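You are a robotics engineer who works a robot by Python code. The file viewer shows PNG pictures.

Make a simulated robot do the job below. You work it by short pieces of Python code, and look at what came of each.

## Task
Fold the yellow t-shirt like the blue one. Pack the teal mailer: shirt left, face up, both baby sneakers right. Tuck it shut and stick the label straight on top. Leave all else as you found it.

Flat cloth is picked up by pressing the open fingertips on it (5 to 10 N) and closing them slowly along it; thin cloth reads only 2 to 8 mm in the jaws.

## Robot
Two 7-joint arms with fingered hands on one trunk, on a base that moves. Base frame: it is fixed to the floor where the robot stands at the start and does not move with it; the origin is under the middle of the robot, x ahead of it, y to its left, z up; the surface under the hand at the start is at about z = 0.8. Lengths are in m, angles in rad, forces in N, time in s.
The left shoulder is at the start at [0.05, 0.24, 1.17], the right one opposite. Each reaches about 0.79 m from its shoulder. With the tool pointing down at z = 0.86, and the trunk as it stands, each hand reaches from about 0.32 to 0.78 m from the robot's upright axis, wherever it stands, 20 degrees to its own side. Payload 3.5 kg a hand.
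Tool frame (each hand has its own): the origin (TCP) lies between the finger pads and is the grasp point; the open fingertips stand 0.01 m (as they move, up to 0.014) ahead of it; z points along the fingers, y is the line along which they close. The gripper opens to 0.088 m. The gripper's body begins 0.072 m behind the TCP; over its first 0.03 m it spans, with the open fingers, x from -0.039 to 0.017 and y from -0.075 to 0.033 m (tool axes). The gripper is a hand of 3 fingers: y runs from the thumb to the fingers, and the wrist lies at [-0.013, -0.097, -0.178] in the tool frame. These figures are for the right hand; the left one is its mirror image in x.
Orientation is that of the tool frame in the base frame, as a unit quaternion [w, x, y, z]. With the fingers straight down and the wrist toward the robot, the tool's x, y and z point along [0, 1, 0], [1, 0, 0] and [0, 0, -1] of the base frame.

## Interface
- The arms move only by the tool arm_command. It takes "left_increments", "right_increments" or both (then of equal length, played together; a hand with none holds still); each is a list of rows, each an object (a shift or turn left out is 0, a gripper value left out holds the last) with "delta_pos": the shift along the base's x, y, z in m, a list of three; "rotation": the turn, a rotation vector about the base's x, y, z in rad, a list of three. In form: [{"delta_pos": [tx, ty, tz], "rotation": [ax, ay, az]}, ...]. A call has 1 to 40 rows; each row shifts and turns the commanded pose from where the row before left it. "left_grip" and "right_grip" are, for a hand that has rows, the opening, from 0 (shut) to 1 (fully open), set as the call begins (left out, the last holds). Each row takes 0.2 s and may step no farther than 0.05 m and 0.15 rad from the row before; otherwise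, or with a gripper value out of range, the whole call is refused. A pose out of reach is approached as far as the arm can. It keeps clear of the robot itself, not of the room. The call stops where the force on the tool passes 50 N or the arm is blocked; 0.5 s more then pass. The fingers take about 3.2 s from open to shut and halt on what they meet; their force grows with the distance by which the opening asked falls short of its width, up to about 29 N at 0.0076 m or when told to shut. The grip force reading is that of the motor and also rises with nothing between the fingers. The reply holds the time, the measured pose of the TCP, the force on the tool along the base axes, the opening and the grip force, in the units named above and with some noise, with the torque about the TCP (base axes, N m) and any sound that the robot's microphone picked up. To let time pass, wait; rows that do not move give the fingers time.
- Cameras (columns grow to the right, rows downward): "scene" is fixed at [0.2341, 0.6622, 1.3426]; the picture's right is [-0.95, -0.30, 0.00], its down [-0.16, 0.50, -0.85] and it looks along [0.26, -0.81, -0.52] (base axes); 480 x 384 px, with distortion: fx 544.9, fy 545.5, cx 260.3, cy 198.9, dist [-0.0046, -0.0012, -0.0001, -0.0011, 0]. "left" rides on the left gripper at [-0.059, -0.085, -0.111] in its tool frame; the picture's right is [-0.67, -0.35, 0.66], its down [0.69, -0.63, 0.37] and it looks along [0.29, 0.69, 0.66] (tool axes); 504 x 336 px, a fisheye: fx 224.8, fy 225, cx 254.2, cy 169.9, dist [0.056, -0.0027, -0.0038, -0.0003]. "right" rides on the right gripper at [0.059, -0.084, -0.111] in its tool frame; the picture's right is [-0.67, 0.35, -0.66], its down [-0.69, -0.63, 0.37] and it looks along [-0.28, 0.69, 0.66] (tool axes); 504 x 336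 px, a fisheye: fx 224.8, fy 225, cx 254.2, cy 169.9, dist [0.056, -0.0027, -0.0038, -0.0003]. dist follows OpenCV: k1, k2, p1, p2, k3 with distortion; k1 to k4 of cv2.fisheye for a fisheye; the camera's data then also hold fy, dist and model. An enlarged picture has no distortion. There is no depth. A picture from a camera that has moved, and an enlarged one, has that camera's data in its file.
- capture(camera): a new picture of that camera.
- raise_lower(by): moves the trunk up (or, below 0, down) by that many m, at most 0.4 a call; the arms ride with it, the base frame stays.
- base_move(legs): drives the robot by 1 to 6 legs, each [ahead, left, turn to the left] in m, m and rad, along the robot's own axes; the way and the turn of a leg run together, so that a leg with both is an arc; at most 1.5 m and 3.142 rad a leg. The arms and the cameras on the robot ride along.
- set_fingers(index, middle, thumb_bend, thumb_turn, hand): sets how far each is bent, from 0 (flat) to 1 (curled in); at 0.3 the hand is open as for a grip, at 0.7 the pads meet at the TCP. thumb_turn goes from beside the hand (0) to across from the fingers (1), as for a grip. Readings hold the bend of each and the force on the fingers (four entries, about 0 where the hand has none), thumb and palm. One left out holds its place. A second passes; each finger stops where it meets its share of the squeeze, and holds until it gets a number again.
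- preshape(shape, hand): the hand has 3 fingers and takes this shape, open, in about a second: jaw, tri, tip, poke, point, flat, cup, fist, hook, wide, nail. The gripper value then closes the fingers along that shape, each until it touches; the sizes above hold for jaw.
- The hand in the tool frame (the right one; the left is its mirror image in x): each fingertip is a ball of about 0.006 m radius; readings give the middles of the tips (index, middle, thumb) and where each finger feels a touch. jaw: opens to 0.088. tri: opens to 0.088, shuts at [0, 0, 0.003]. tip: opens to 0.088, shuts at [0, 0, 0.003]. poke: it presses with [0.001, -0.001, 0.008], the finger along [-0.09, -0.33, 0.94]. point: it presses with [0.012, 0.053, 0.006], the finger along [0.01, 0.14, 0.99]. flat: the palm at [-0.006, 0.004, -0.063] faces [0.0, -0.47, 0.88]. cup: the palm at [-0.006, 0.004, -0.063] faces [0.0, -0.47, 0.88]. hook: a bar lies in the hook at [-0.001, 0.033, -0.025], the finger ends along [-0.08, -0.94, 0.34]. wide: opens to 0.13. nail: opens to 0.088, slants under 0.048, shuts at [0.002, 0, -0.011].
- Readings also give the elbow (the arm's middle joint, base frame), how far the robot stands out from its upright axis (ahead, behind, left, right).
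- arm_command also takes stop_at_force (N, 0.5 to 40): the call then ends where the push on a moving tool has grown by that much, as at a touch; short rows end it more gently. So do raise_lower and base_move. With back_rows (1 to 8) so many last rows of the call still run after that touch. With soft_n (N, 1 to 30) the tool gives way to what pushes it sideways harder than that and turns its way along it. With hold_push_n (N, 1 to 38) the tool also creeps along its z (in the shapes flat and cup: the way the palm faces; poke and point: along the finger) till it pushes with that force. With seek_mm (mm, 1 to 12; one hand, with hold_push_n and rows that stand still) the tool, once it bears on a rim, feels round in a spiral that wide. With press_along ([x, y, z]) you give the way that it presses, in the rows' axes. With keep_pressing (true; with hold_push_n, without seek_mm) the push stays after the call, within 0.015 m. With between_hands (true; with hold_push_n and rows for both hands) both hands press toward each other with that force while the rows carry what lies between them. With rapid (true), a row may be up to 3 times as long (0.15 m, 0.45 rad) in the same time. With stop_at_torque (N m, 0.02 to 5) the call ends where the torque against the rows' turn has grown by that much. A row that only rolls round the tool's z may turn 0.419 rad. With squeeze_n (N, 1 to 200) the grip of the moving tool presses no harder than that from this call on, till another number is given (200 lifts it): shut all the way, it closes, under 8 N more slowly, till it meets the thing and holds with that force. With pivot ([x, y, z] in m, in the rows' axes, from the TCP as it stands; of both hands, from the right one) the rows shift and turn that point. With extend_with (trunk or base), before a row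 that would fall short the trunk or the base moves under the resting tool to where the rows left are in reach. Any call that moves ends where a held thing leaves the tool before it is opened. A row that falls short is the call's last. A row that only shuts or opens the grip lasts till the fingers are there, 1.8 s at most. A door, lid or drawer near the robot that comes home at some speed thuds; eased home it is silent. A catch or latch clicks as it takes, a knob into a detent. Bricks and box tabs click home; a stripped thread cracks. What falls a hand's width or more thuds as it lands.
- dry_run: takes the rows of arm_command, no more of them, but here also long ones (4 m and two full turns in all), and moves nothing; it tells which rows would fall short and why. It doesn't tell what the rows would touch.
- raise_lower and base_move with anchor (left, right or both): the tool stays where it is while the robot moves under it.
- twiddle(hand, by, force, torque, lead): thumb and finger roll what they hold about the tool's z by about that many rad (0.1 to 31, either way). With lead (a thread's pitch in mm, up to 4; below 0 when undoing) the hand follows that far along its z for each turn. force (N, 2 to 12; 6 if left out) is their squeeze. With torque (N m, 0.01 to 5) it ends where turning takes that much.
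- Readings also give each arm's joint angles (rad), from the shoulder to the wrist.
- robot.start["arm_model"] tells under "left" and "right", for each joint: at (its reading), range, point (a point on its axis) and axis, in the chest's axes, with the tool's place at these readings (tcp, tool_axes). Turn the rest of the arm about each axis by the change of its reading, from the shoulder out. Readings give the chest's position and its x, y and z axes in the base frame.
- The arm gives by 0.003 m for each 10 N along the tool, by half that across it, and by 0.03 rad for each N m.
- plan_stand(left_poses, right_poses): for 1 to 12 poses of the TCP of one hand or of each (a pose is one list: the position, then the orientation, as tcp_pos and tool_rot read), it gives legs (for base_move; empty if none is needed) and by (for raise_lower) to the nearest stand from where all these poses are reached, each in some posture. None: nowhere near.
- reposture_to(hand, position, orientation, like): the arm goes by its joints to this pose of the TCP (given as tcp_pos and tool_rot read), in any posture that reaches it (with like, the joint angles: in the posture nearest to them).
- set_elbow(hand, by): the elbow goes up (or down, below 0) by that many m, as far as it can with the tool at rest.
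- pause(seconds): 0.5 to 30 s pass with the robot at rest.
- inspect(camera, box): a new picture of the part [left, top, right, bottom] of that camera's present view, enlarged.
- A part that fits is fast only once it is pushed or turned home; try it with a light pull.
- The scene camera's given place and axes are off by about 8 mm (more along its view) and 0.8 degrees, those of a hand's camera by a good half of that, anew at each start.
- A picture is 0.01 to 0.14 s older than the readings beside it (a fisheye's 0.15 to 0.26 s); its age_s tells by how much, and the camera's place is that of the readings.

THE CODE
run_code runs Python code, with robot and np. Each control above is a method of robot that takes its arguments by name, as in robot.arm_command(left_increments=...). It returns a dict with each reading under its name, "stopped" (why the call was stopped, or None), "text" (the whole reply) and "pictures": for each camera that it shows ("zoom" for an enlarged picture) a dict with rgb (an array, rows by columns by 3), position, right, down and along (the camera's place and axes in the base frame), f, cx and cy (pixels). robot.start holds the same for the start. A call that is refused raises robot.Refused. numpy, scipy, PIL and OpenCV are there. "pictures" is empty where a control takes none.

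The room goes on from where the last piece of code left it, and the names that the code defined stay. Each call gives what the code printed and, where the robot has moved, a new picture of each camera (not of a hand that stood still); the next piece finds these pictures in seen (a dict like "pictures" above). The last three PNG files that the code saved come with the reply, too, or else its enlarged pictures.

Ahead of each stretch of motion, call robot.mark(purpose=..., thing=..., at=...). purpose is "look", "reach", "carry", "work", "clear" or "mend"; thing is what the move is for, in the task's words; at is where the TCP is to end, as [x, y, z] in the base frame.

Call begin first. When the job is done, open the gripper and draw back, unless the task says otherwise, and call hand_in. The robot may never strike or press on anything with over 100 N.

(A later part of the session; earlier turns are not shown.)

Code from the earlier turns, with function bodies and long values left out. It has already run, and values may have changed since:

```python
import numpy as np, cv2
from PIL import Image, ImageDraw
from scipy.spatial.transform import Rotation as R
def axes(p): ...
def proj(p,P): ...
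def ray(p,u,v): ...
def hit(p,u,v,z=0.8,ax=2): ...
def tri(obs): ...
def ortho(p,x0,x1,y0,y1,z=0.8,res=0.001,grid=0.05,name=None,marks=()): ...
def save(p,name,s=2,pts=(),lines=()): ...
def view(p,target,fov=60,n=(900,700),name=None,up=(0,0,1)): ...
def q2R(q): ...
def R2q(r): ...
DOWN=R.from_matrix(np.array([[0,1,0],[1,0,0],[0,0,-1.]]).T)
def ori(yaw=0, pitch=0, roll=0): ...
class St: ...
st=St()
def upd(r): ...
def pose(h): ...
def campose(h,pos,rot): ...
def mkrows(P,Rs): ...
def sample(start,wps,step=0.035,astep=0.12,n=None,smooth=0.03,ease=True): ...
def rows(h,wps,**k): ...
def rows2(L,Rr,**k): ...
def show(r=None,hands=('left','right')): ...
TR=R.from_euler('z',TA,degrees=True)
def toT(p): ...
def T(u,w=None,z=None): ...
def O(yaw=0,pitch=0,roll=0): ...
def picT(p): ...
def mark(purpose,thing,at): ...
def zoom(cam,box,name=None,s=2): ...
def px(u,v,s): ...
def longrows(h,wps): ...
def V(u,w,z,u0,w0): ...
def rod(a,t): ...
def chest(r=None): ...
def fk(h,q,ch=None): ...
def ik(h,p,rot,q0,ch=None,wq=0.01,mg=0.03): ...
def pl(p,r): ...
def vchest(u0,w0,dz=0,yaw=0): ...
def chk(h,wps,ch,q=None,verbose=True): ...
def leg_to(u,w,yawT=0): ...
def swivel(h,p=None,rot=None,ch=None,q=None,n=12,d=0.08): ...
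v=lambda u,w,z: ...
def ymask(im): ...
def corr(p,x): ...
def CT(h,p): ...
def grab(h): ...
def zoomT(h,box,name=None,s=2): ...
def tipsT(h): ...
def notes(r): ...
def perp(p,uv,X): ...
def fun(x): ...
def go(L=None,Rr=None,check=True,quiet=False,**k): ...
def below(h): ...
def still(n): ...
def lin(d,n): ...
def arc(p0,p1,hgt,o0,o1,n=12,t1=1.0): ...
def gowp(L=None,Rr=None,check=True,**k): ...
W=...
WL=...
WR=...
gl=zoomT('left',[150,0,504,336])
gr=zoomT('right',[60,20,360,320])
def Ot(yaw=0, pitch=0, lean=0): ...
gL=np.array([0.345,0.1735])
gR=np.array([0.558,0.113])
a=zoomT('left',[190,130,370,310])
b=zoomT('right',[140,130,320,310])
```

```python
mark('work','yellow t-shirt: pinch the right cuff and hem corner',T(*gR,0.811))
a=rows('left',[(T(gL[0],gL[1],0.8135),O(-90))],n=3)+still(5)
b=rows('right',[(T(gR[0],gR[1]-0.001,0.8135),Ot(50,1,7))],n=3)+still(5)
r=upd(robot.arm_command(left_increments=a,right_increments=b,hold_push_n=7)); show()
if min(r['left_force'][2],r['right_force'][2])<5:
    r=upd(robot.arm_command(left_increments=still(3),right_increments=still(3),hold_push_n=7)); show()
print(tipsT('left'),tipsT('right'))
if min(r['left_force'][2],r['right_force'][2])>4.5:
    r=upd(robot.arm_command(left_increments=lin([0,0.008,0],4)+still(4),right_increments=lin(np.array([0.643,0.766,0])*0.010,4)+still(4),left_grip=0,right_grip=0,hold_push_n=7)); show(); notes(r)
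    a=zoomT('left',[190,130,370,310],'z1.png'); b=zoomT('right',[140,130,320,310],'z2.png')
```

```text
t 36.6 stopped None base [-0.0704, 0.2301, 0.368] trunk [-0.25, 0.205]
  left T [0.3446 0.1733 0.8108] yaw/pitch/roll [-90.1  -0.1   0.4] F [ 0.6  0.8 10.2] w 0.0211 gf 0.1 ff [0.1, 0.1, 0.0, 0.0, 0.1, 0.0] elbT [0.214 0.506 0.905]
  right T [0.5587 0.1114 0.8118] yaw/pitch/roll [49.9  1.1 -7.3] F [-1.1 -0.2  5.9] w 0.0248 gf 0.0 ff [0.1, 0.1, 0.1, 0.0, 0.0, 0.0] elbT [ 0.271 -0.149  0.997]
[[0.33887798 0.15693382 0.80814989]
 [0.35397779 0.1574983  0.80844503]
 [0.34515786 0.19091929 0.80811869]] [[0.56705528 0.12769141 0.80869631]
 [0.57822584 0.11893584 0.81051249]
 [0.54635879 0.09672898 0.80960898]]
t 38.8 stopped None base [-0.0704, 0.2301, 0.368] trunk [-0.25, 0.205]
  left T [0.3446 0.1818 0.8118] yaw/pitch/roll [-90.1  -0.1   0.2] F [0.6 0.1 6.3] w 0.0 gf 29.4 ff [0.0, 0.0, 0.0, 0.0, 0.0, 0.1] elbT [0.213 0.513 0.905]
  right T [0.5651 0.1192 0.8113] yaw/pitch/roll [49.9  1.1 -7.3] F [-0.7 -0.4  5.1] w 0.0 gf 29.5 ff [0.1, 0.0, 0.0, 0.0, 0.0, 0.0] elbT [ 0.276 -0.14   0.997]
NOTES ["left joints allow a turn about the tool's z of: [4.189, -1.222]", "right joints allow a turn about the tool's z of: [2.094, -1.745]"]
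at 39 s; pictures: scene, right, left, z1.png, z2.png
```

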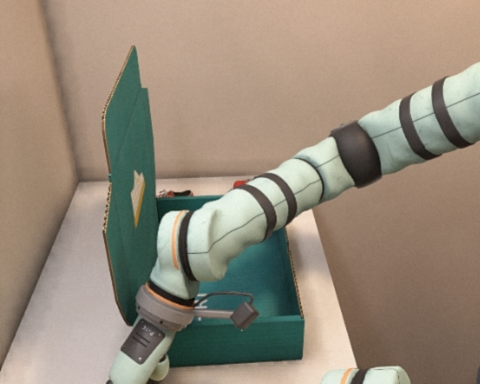

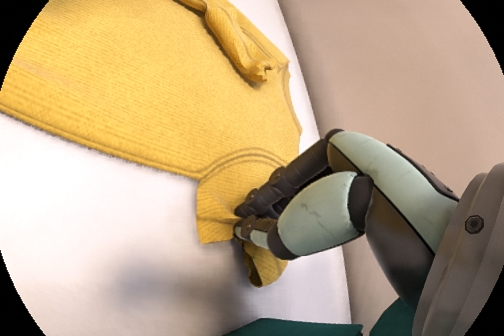

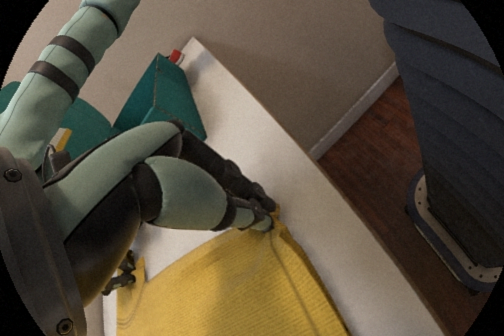

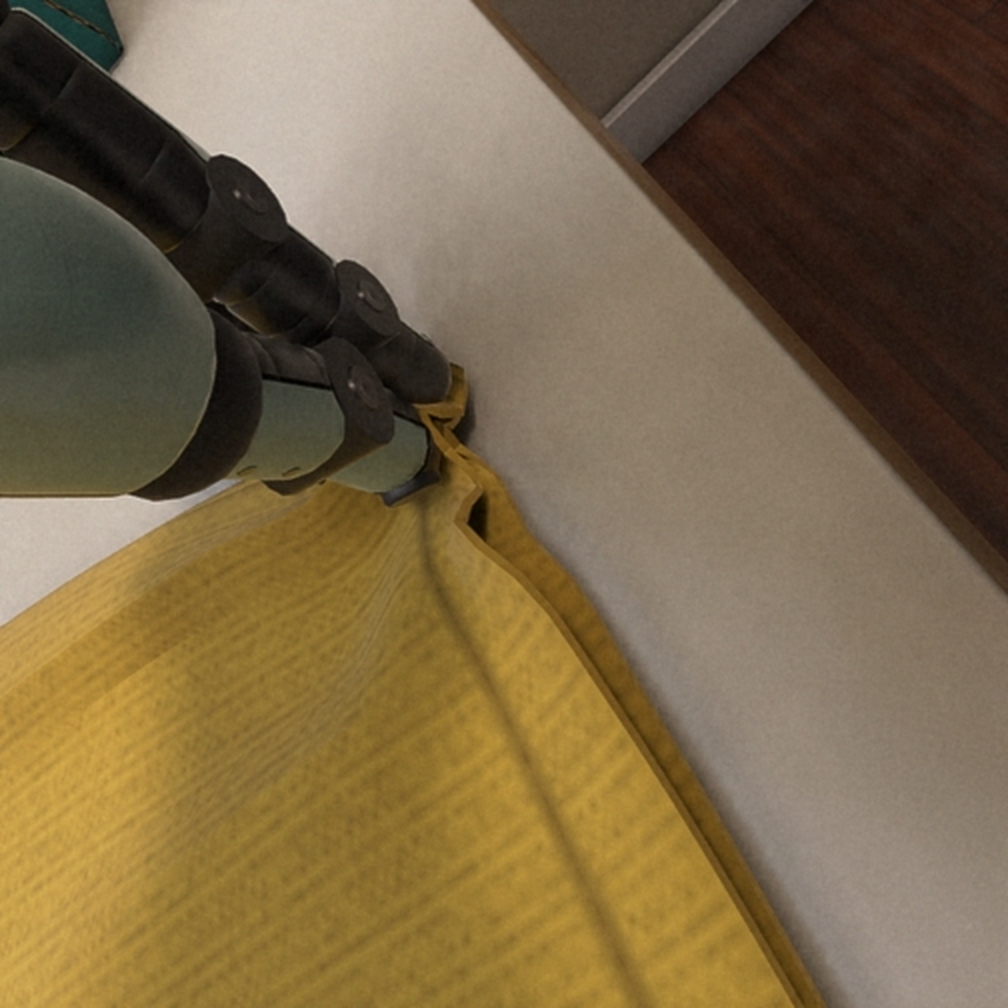

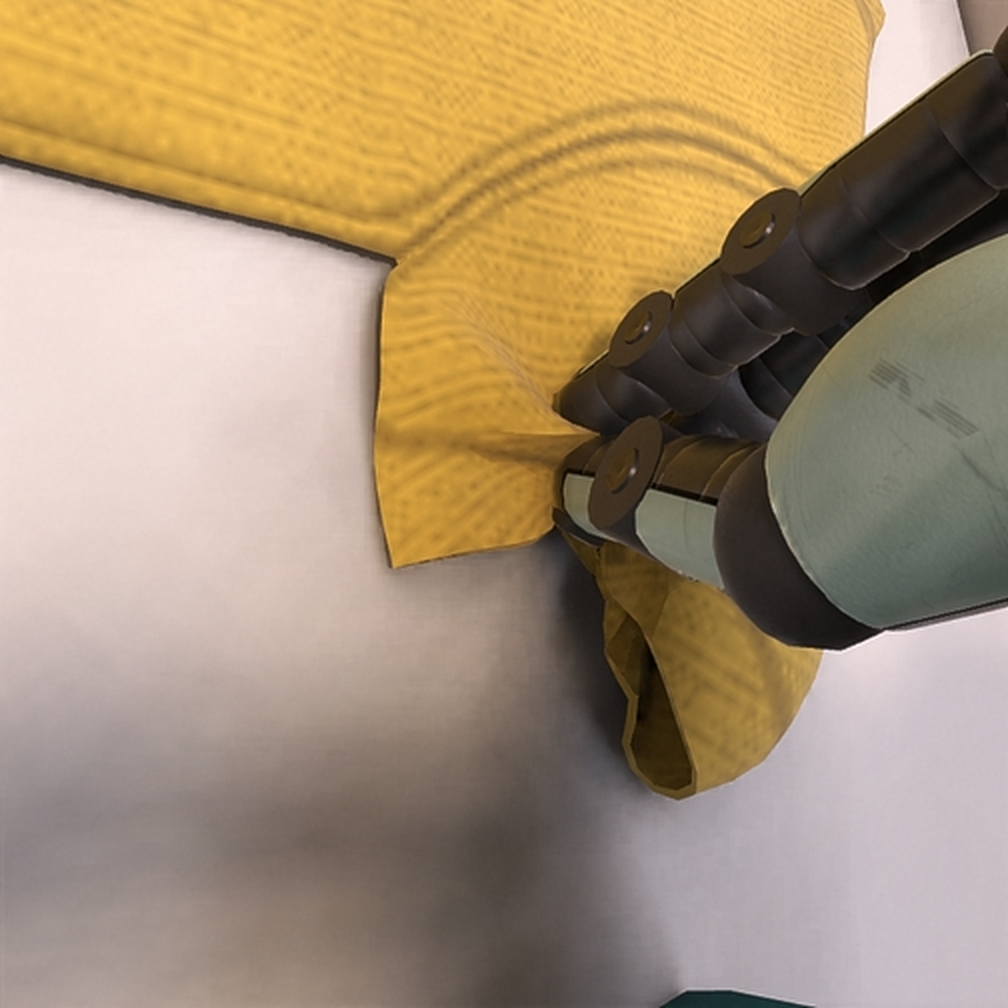

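```python
pL=toT(pose('left')[0]); pR=toT(pose('right')[0])
AL=arc(pL+[0,0,0.002],(0.347,0.236,0.821),0.022,(-90,0,0),(-92,35,0),n=16)
AR=arc(pR+[0,0,0.002],(0.571,0.266,0.830),0.060,(50,1,0),(112,-22,0),n=16)
AR=[(p,o*R.from_euler('y',-7*(1-(i+1)/16),degrees=True)) for i,(p,o) in enumerate(AR)]
mark('work','yellow t-shirt: fold the right side in',AR[-1][0])
gowp(AL,AR)
gr=zoomT('right',[0,0,354,336])
ortho(gr,0.27,0.77,0.03,0.53,z=0.803,res=0.0005,name='o1.png'); a=zoomT('left',[130,90,370,330],'z1.png'); b=zoomT('right',[60,60,320,320],'z2.png')
```

```text
t 43.1 stopped None base [-0.0704, 0.2301, 0.368] trunk [-0.25, 0.205]
  left T [0.3476 0.237  0.8194] yaw/pitch/roll [-92.1  35.    0.1] F [-0.5 -0.   5.8] w 0.0 gf 29.5 ff [0.0, 0.1, 0.0, 0.0, 0.1, 0.1] elbT [0.12  0.567 0.885]
  right T [0.571  0.2659 0.8277] yaw/pitch/roll [112.  -22.1  -0.2] F [-0.5  0.5 -0.2] w 0.0 gf 29.0 ff [0.2, 0.0, 0.0, 0.0, 0.0, 0.1] elbT [0.356 0.086 1.083]
NOTES ["left joints allow a turn about the tool's z of: [5.934, -1.222]", "right joints allow a turn about the tool's z of: [2.618, 0.0]"]
at 45 s; pictures: scene, right, left, o1.png, z1.png, z2.png
```

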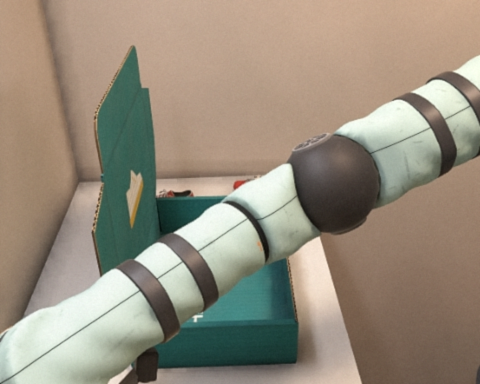

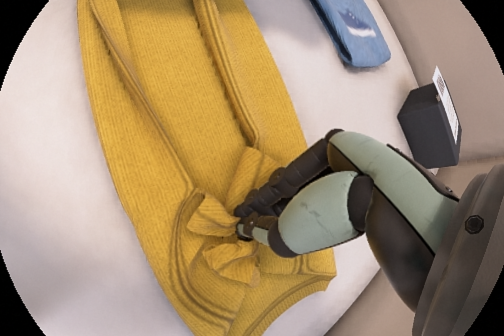

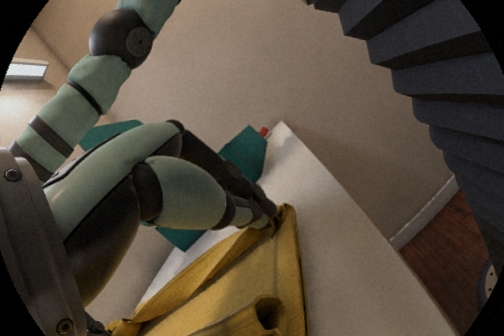

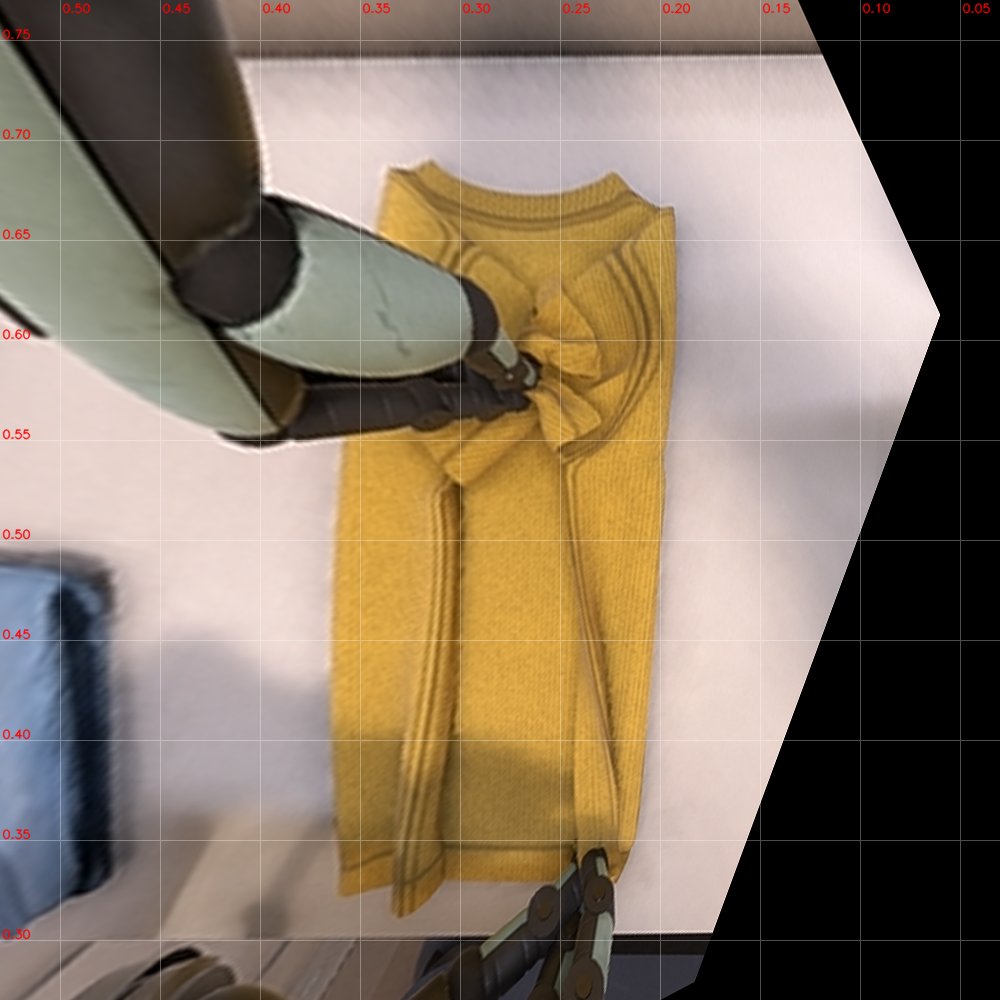

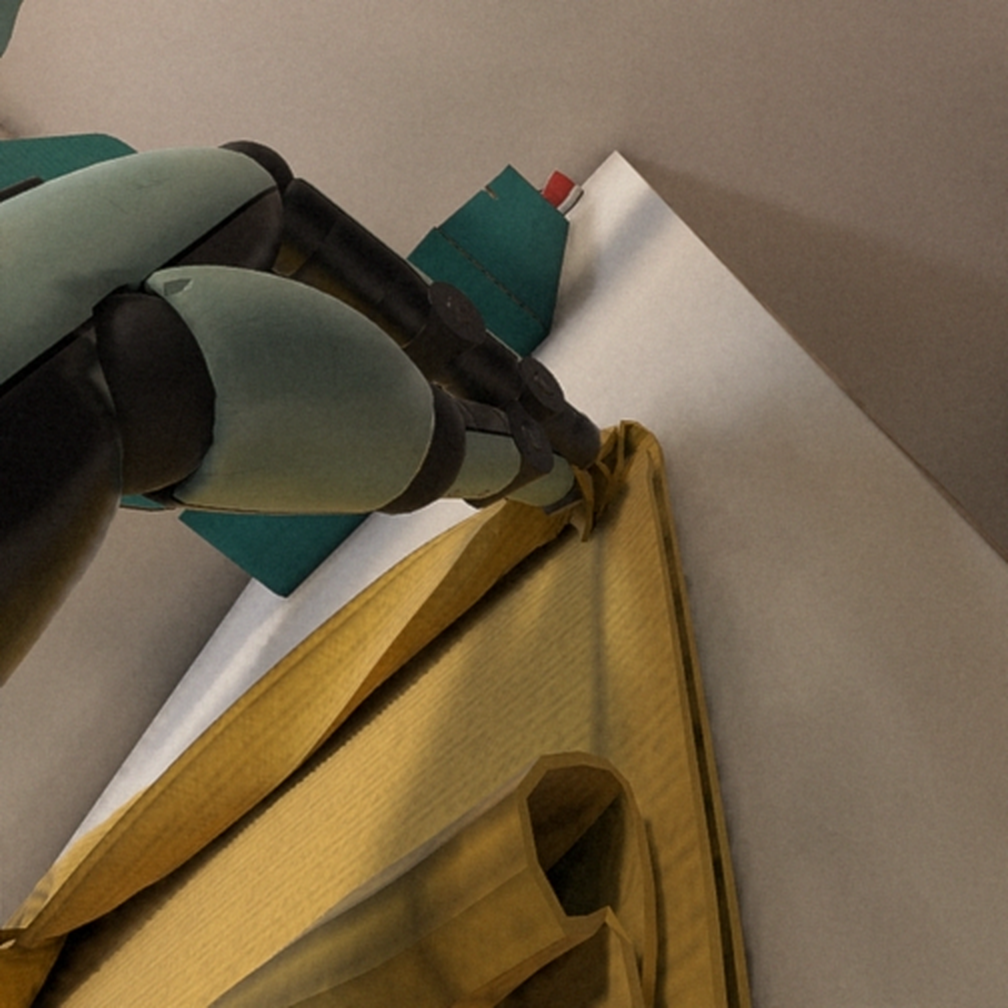

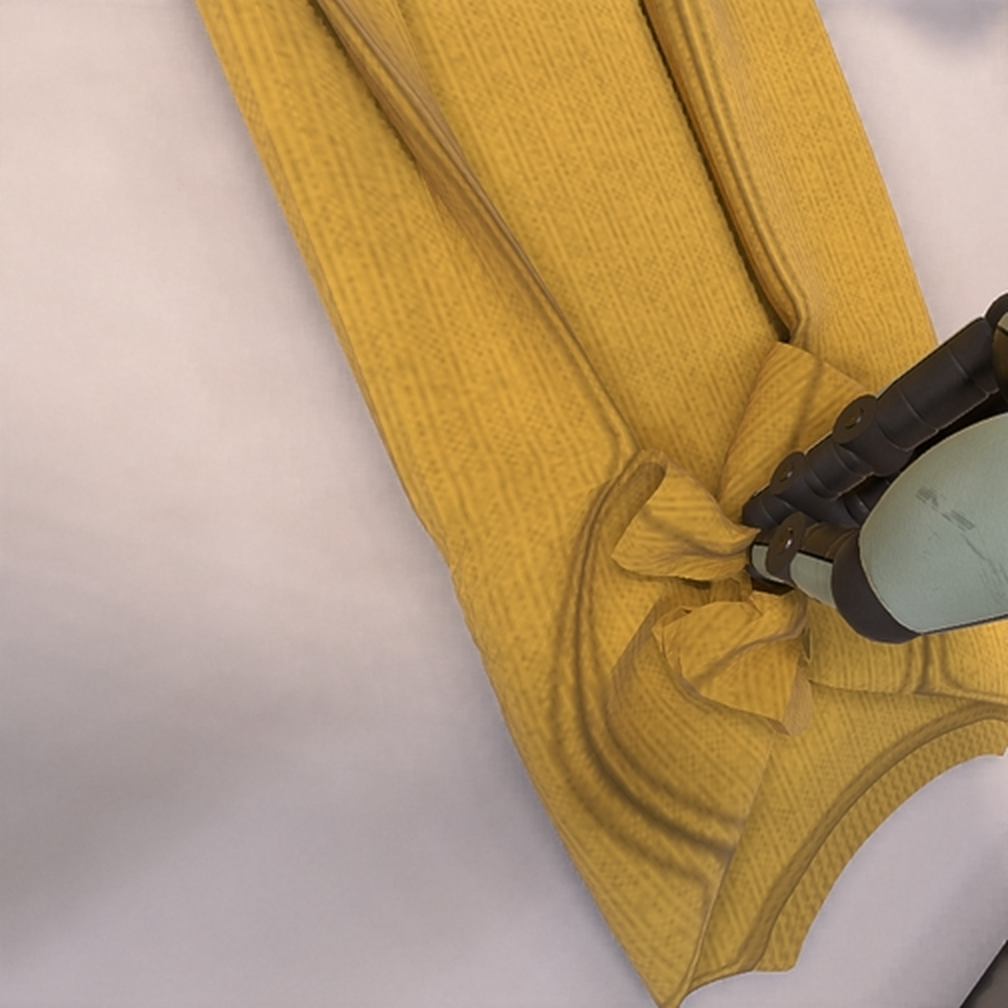

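```python
mark('work','yellow t-shirt: fold the right side in',T(.572,.282,.826))
gowp([(T(.3475,.238,.822),O(-92,35)),(T(.3475,.239,.823),O(-92,35))],[(T(.5715,.275,.828),O(111,-22)),(T(.572,.283,.826),O(110,-22))])
WL=[((.3475,.239,.824),(-92,35)),((.3475,.240,.826),(-92,35)),((.3475,.244,.829),(-92,34)),((.348,.253,.834),(-92,32)),((.35,.267,.845),(-90,29)),((.36,.288,.865),(-86,24)),((.38,.315,.89),(-80,19)),((.405,.34,.912),(-74,14)),((.43,.36,.928),(-68,9)),((.445,.37,.935),(-64,6))]
WR=[((.572,.283,.827),(110,-22)),((.572,.284,.829),(110,-22)),((.572,.287,.833),(110,-21)),((.572,.292,.841),(108,-19)),((.570,.294,.857),(104,-16)),((.563,.286,.878),(98,-12)),((.55,.268,.90),(91,-9)),((.535,.247,.918),(84,-6)),((.52,.228,.93),(77,-3)),((.512,.218,.935),(72,0))]
mark('clear','yellow t-shirt: let the right side go',T(WR[-1][0]))
gowp([(T(p),O(*o)) for p,o in WL],[(T(p),O(*o)) for p,o in WR],left_grip=0.3,right_grip=0.3)
gl=zoomT('left',[170,0,504,336]); gr=zoomT('right',[0,0,340,336])
ortho(gl,0.27,0.77,0.03,0.53,z=0.806,res=0.0005,name='o1.png'); ortho(gr,0.27,0.77,0.03,0.53,z=0.806,res=0.0005,name='o2.png');
```

```text
t 46.1 stopped None base [-0.0704, 0.2301, 0.368] trunk [-0.25, 0.205]
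  left T [0.3474 0.2382 0.8222] yaw/pitch/roll [-92.1  35.    0.1] F [-0.8  0.9  3.8] w 0.0 gf 29.3 ff [0.1, 0.0, 0.0, 0.1, 0.0, 0.0] elbT [0.121 0.568 0.885]
  right T [0.5717 0.282  0.8254] yaw/pitch/roll [109.9 -22.    0.2] F [ 0.4 -0.9  0.5] w 0.0 gf 28.8 ff [0.0, 0.1, 0.1, 0.0, 0.0, 0.0] elbT [0.338 0.153 1.112]
NOTES ["left joints allow a turn about the tool's z of: [5.934, -1.222]", "right joints allow a turn about the tool's z of: [0.0, 0.0]"]
t 48.7 stopped None base [-0.0705, 0.2301, 0.368] trunk [-0.25, 0.205]
  left T [0.4447 0.3691 0.9356] yaw/pitch/roll [-63.6   5.9  -0.2] F [-1.   1.5  1. ] w 0.0259 gf 0.1 ff [0.0, 0.0, 0.0, 0.1, 0.0, 0.1] elbT [0.221 0.666 0.986]
  right T [0.5114 0.2177 0.9354] yaw/pitch/roll [72.2 -0.1  0.1] F [ 0.9  0.7 -0.7] w 0.0281 gf 0.1 ff [0.1, 0.0, 0.0, 0.0, 0.0, 0.0] elbT [ 0.337 -0.116  1.073]
NOTES ["left joints allow a turn about the tool's z of: [4.538, -1.396]", "right joints allow a turn about the tool's z of: [1.92, -1.745]"]
at 49 s; pictures: scene, right, left, o1.png, o2.png
```

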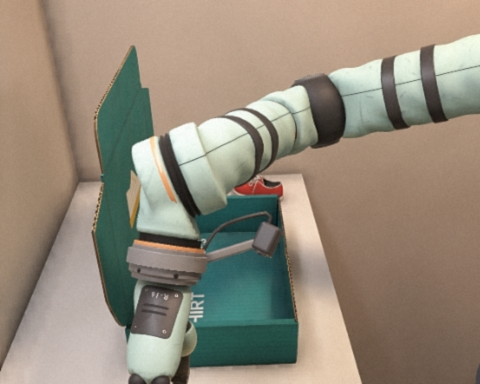

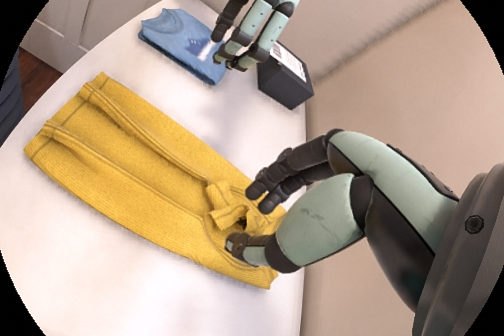

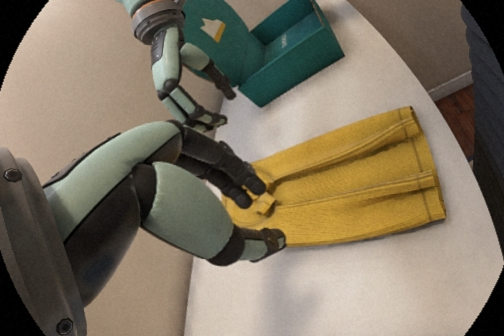

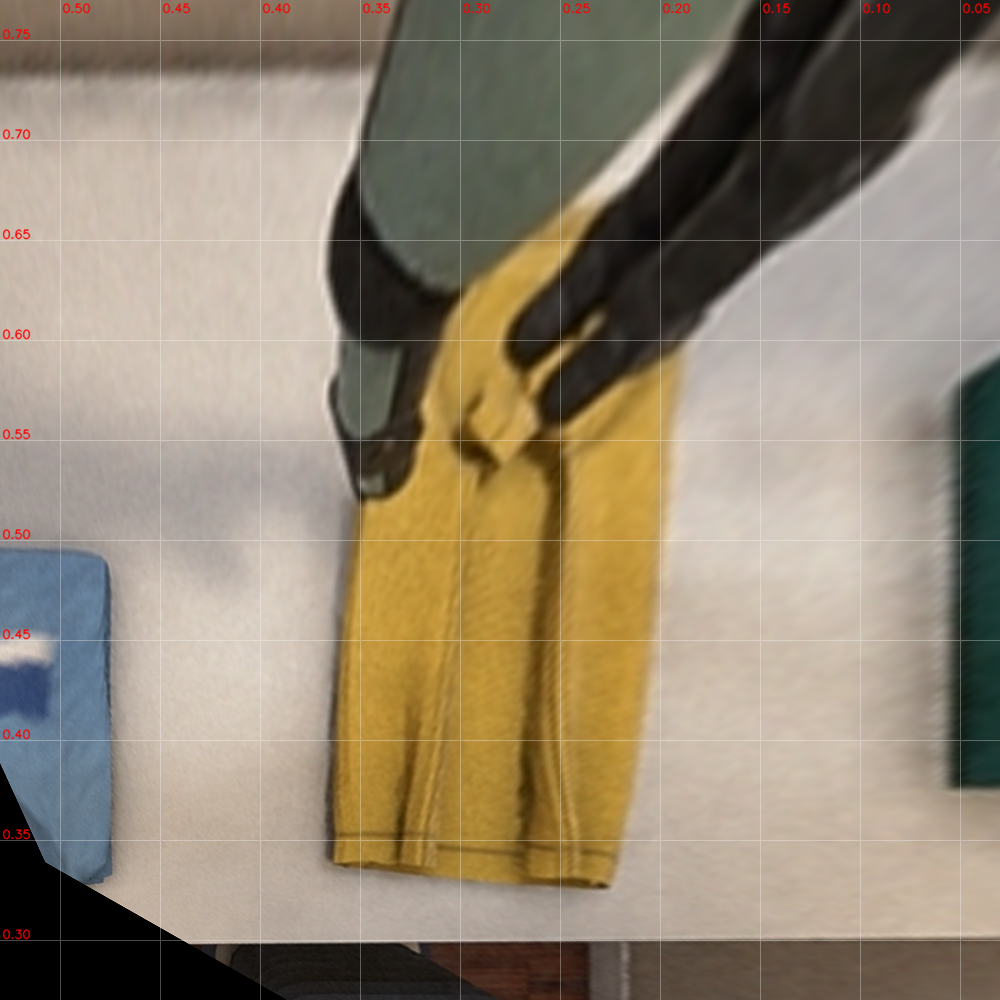

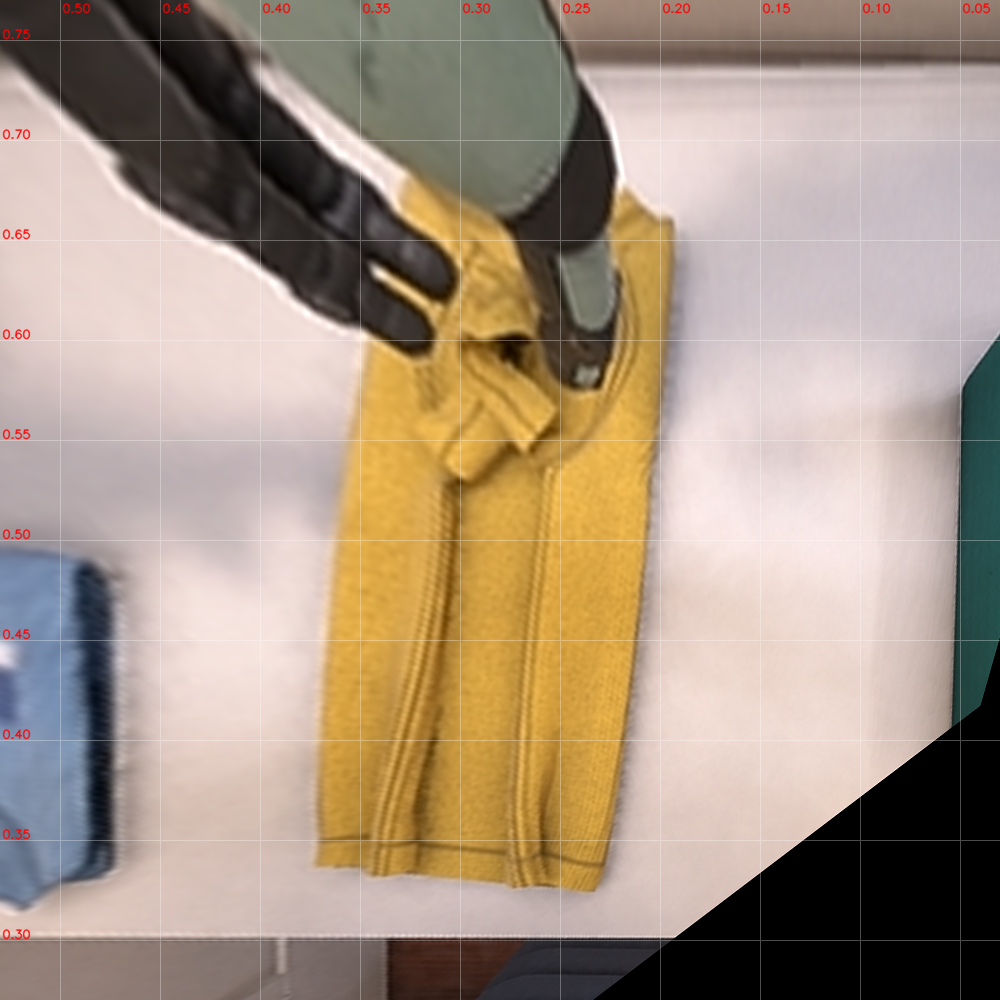

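```python
a=zoomT('right',[180,160,300,300],'z1.png'); b=zoomT('right',[15,60,165,210],'z2.png'); c=zoomT('left',[215,130,335,260],'z3.png')
print(st.r['left_joint angles'],st.r['right_joint angles'])
```

```text
[0.564, 0.771, -0.365, 2.124, 1.637, -1.569, 0.272] [1.119, 0.684, -0.894, 1.696, 1.691, -1.325, 0.19]
at 49 s; pictures: z1.png, z2.png, z3.png
```

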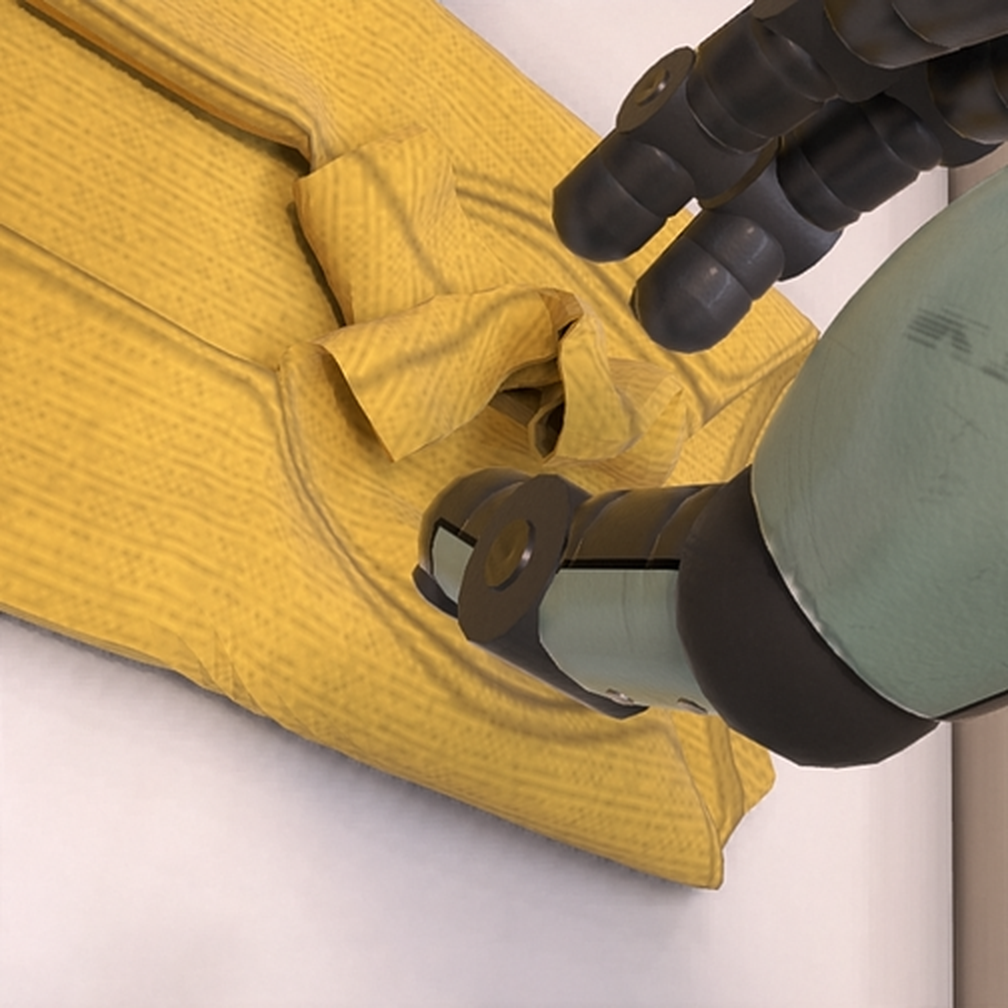

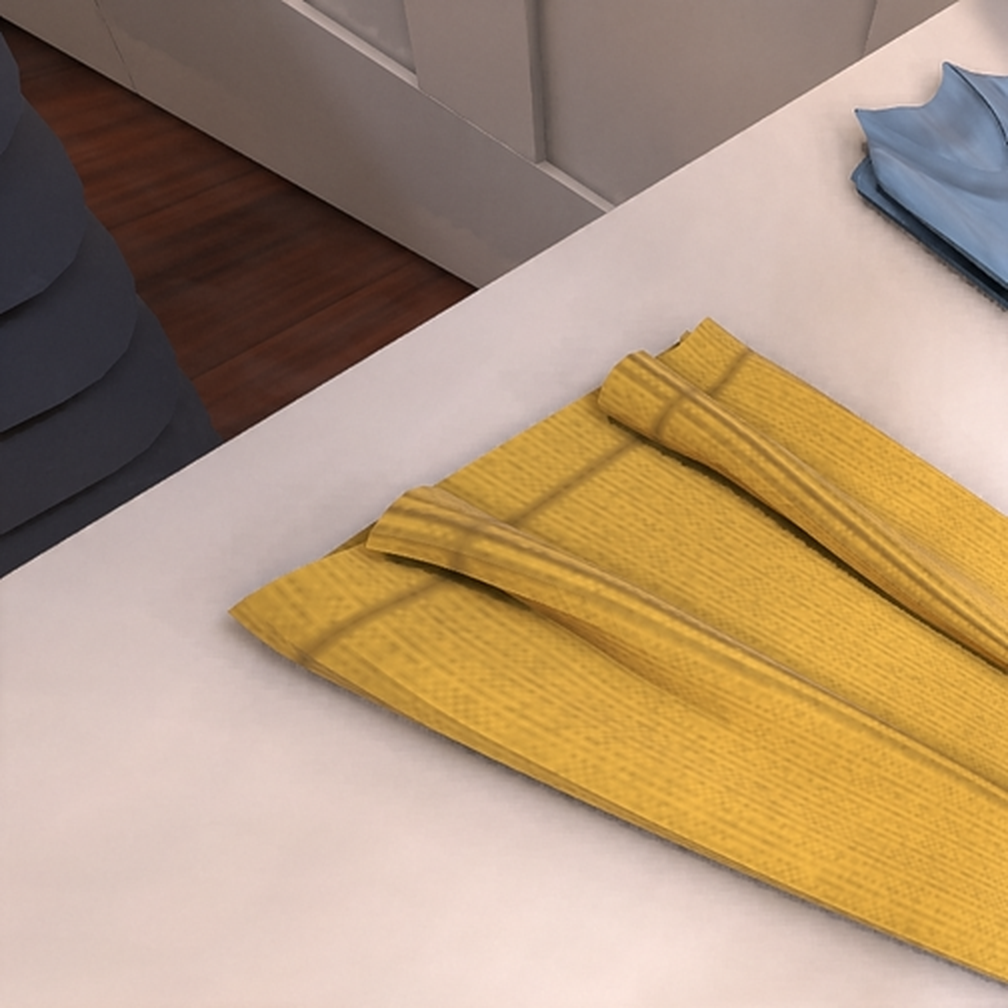

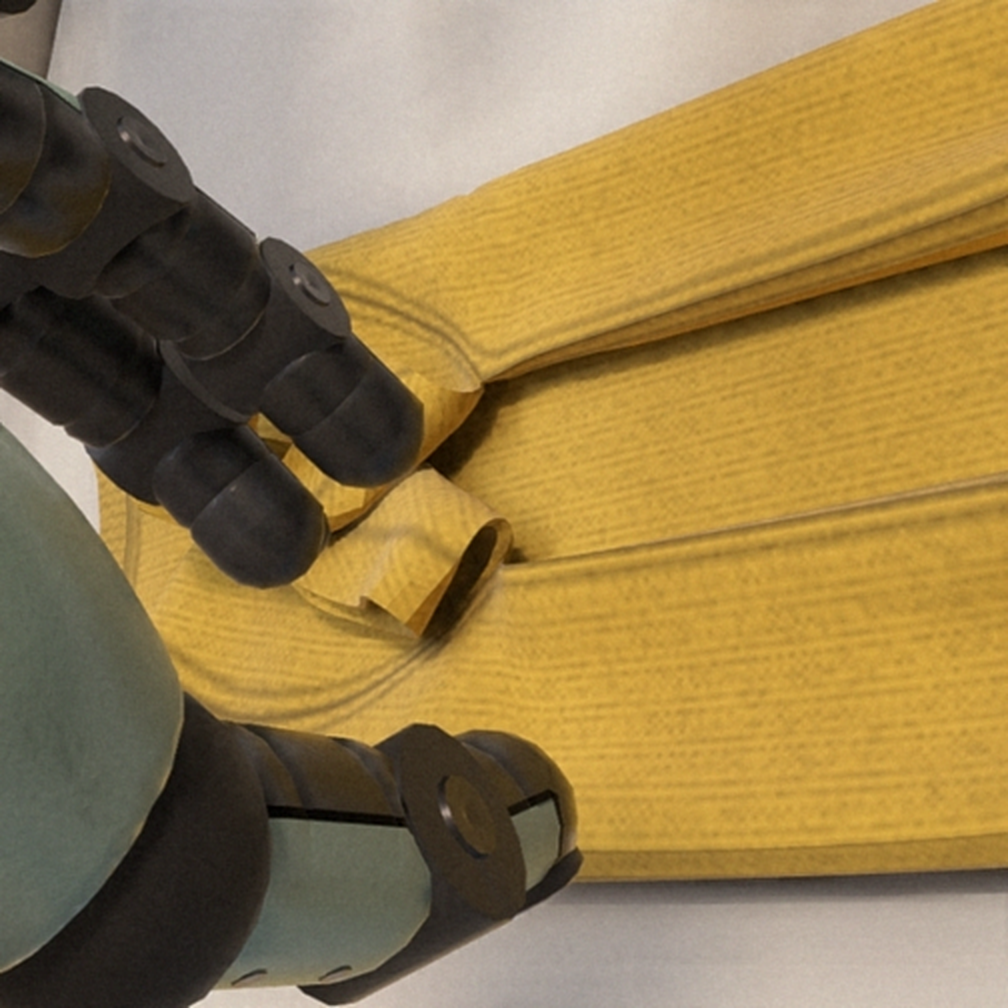

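```python
def OP(yaw,pit,ax=-6):
    # yaw about the vertical, then tip forward about the strip's cross axis
    Z=R.from_euler('z',ax,degrees=True)
    return TR*Z*R.from_euler('y',-pit,degrees=True)*R.from_euler('z',yaw,degrees=True)*DOWN
gL=np.array([0.657,0.323]); gR=np.array([0.641,0.209])
for yw,pit in ((20,45),(28,45),(28,30)):
    Lw=[(T(*gL,0.84),OP(-yw,0)),(T(*gL,0.812),OP(-yw,0)),(T(0.53,0.336,0.93),OP(-yw,pit/2)),(T(0.43,0.346,0.89),OP(-yw,pit*.8)),(T(0.385,0.35,0.835),OP(-yw,pit)),(T(0.355,0.353,0.85),OP(-yw,pit))]
    Rw=[(T(*gR,0.84),OP(yw,0)),(T(*gR,0.812),OP(yw,0)),(T(0.515,0.222,0.93),OP(yw,pit/2)),(T(0.415,0.232,0.89),OP(yw,pit*.8)),(T(0.372,0.237,0.835),OP(yw,pit)),(T(0.342,0.24,0.85),OP(yw,pit))]
    print(yw,pit,robot.dry_run(left_increments=longrows('left',Lw),right_increments=longrows('right',Rw))['text'].split('left fingertips')[0])
```

```text
20 45 every row is in reach

28 45 every row is in reach

28 30 every row is in reach
at 49 s; pictures: scene
```

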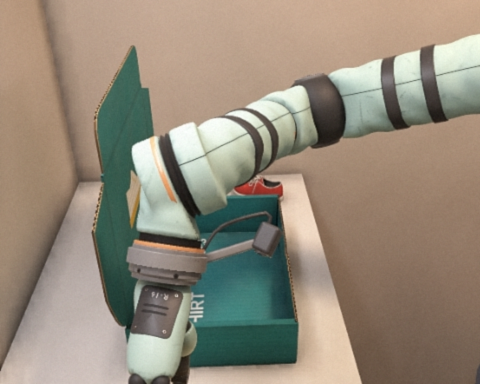

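```python
mark('reach','yellow t-shirt, both shoulder corners',T(*gL,0.815))
go([(T(0.60,0.335,0.89),OP(-28,0)),(T(*gL,0.838),OP(-22,0))],[(T(0.60,0.205,0.89),OP(34,0)),(T(*gR,0.838),OP(22,0))],left_grip=0.3,right_grip=0.3)
def below(h,z=0.803): return [[t[0],t[1],z] for t in tipsT(h)]
a=zoomT('left',[200,110,380,290]); b=zoomT('right',[130,110,310,290])
save(a,'z1.png',2,pts=below('left',0.808)); save(b,'z2.png',2,pts=below('right',0.808)); print(tipsT('left'),tipsT('right'))
ga=ortho(zoomT('left',[170,0,504,336]),0.45,0.73,0.15,0.39,z=0.808,res=0.0004,grid=0.02,marks=tipsT('left')); gb=ortho(zoomT('right',[0,0,340,336]),0.45,0.73,0.15,0.39,z=0.808,res=0.0004,grid=0.02,marks=tipsT('right'))
Image.fromarray(np.hstack([ga,gb])).save('o1.png')
```

```text
t 51.8 stopped None base [-0.0704, 0.2301, 0.368] trunk [-0.25, 0.205]
  left T [0.6568 0.3229 0.8371] yaw/pitch/roll [-27.9   0.2  -0.1] F [-0.3  1.2  1.1] w 0.0259 gf 0.0 ff [0.1, 0.0, 0.0, 0.1, 0.0, 0.0] elbT [0.322 0.519 1.001]
  right T [0.6424 0.21   0.8375] yaw/pitch/roll [16.   0.1  0.1] F [-1.2 -0.9  0.7] w 0.0281 gf 0.1 ff [0.0, 0.1, 0.0, 0.1, 0.0, 0.1] elbT [ 0.346 -0.032  1.039]
NOTES ["left joints allow a turn about the tool's z of: [0.873, -1.222]", "right joints allow a turn about the tool's z of: [1.222, -1.047]"]
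[[0.67222741 0.30938422 0.83399148]
 [0.67769022 0.32097338 0.83257409]
 [0.63929131 0.3320243  0.83421457]] [[0.66077724 0.22007775 0.83454063]
 [0.66345975 0.20711457 0.83452706]
 [0.6231195  0.20374724 0.83586304]]
at 52 s; pictures: scene, right, left, z1.png, z2.png, o1.png
```

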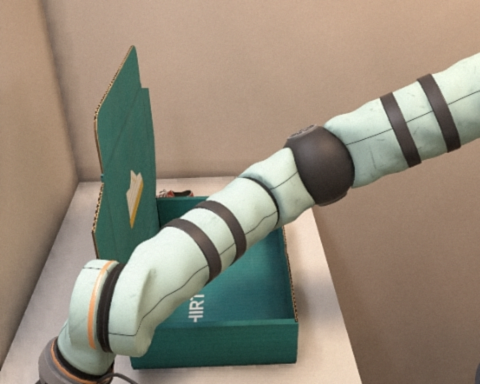

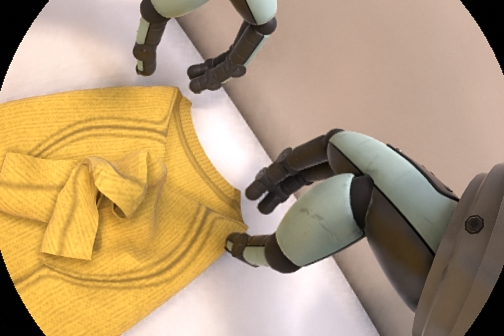

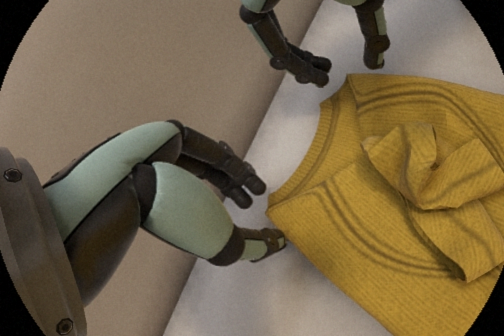

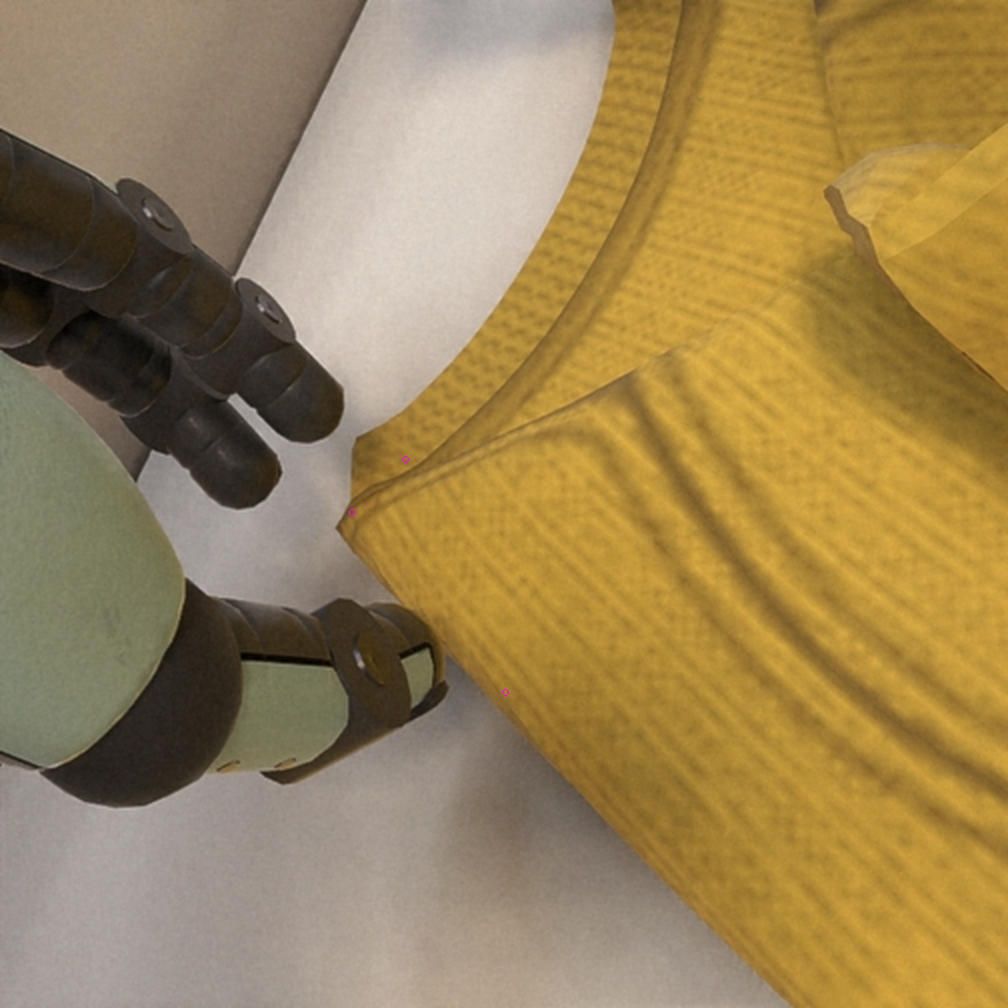

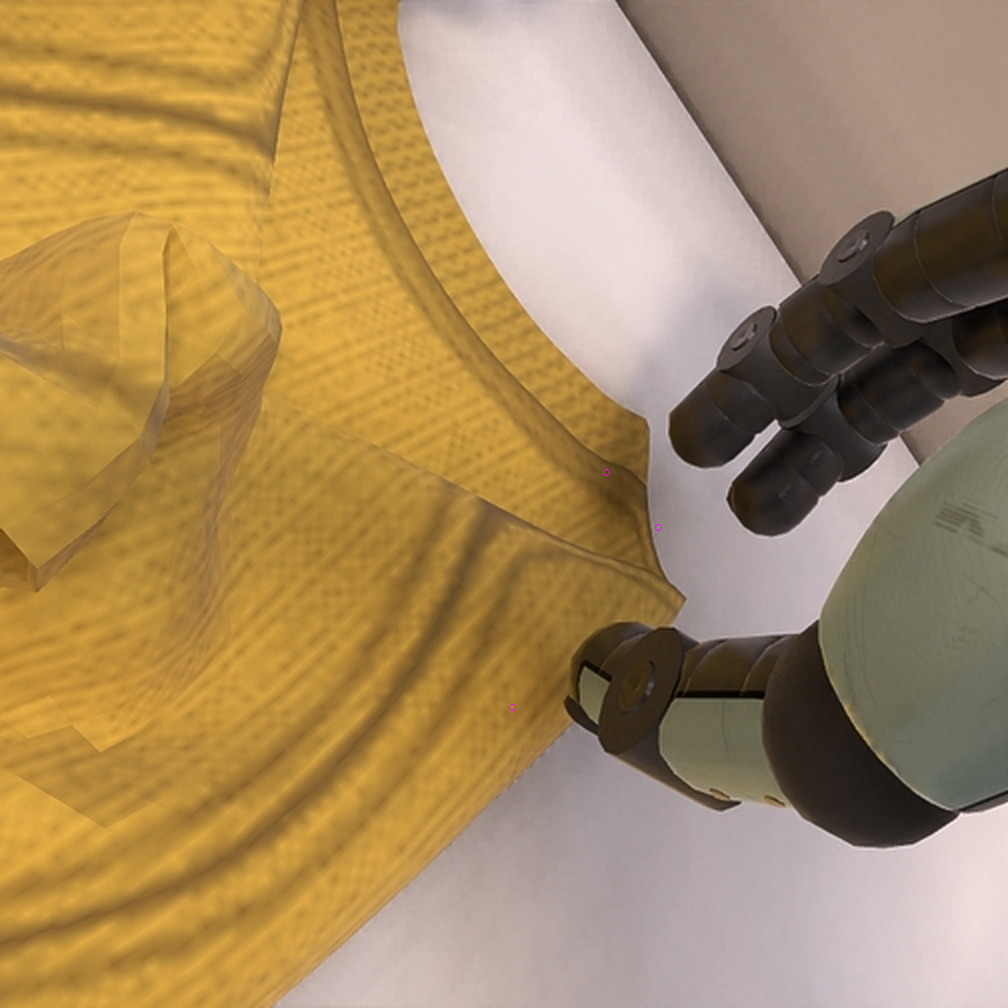

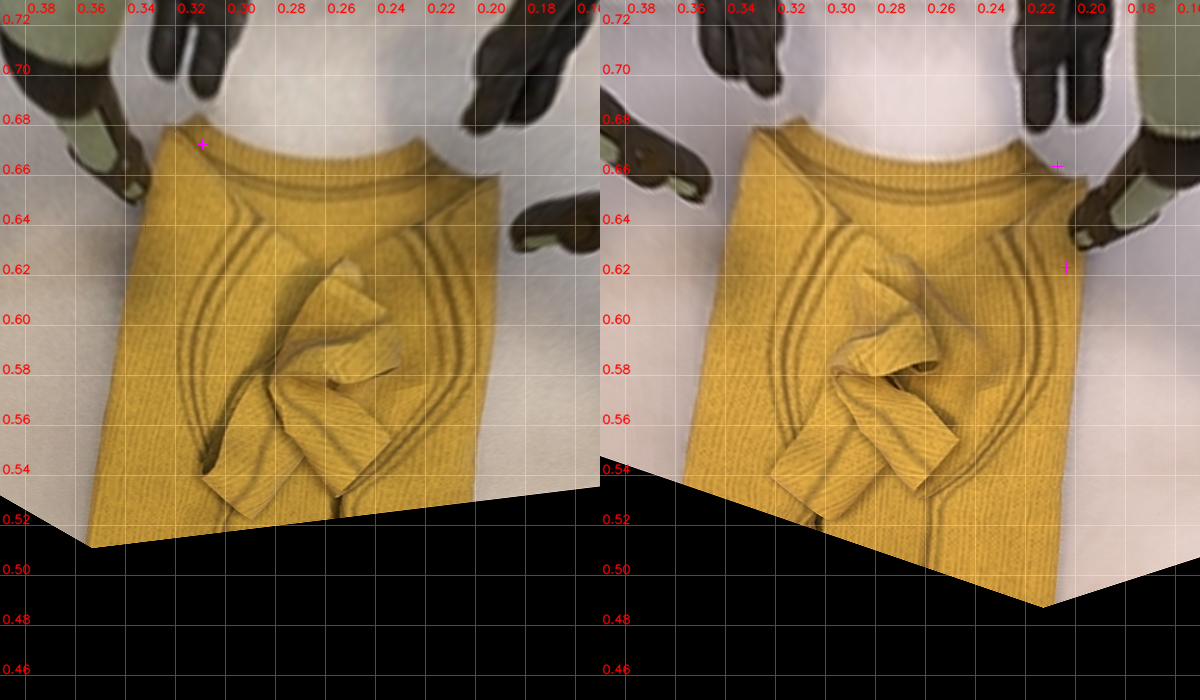

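```python
gl=zoomT('left',[340,100,504,300],'z1.png'); gr=zoomT('right',[0,110,180,290],'z2.png')
def o2tri(pa,pb,z=0.808):
    return tri([(gl,*proj(gl,[*pa,z])),(gr,*proj(gr,[*pb,z]))])
def opx(c,r_,c0=0): return (0.73-r_*0.0004,0.39-(c-c0)*0.0004)
for n,a,b in [('rcuff tip',(398,367),(936,364)),('rcuff low',(392,440),(958,440)),('rcuff low2',(338,497),(918,487)),('pinch',(270,383),(832,371)),('lcuff',(204,476),(772,478)),('collarR',(418,138),(1020,141)),('collarL',(198,116),(802,118)),('cornerR',(499,176),(1086,178)),('cornerL',(164,128),(755,128))]:
    X,e=o2tri(opx(*a),opx(*b,600)); print(n,np.round(X,4),np.round(e,4))
```

```text
rcuff tip [0.5758 0.2531 0.8447] [0.0012 0.0012]
rcuff low [0.554  0.2466 0.8307] [0.0011 0.0011]
rcuff low2 [0.5356 0.2612 0.8238] [0.001 0.001]
pinch [0.5742 0.2875 0.8347] [0.0007 0.0007]
lcuff [0.5416 0.309  0.83  ] [0.0014 0.0014]
collarR [0.6762 0.2215 0.8057] [0.0004 0.0004]
collarL [0.6865 0.3108 0.8045] [0.0002 0.0002]
cornerR [0.6524 0.1987 0.8168] [0.0005 0.0005]
cornerL [0.6719 0.3236 0.8155] [0.0002 0.0002]
at 52 s; pictures: z1.png, z2.png
```

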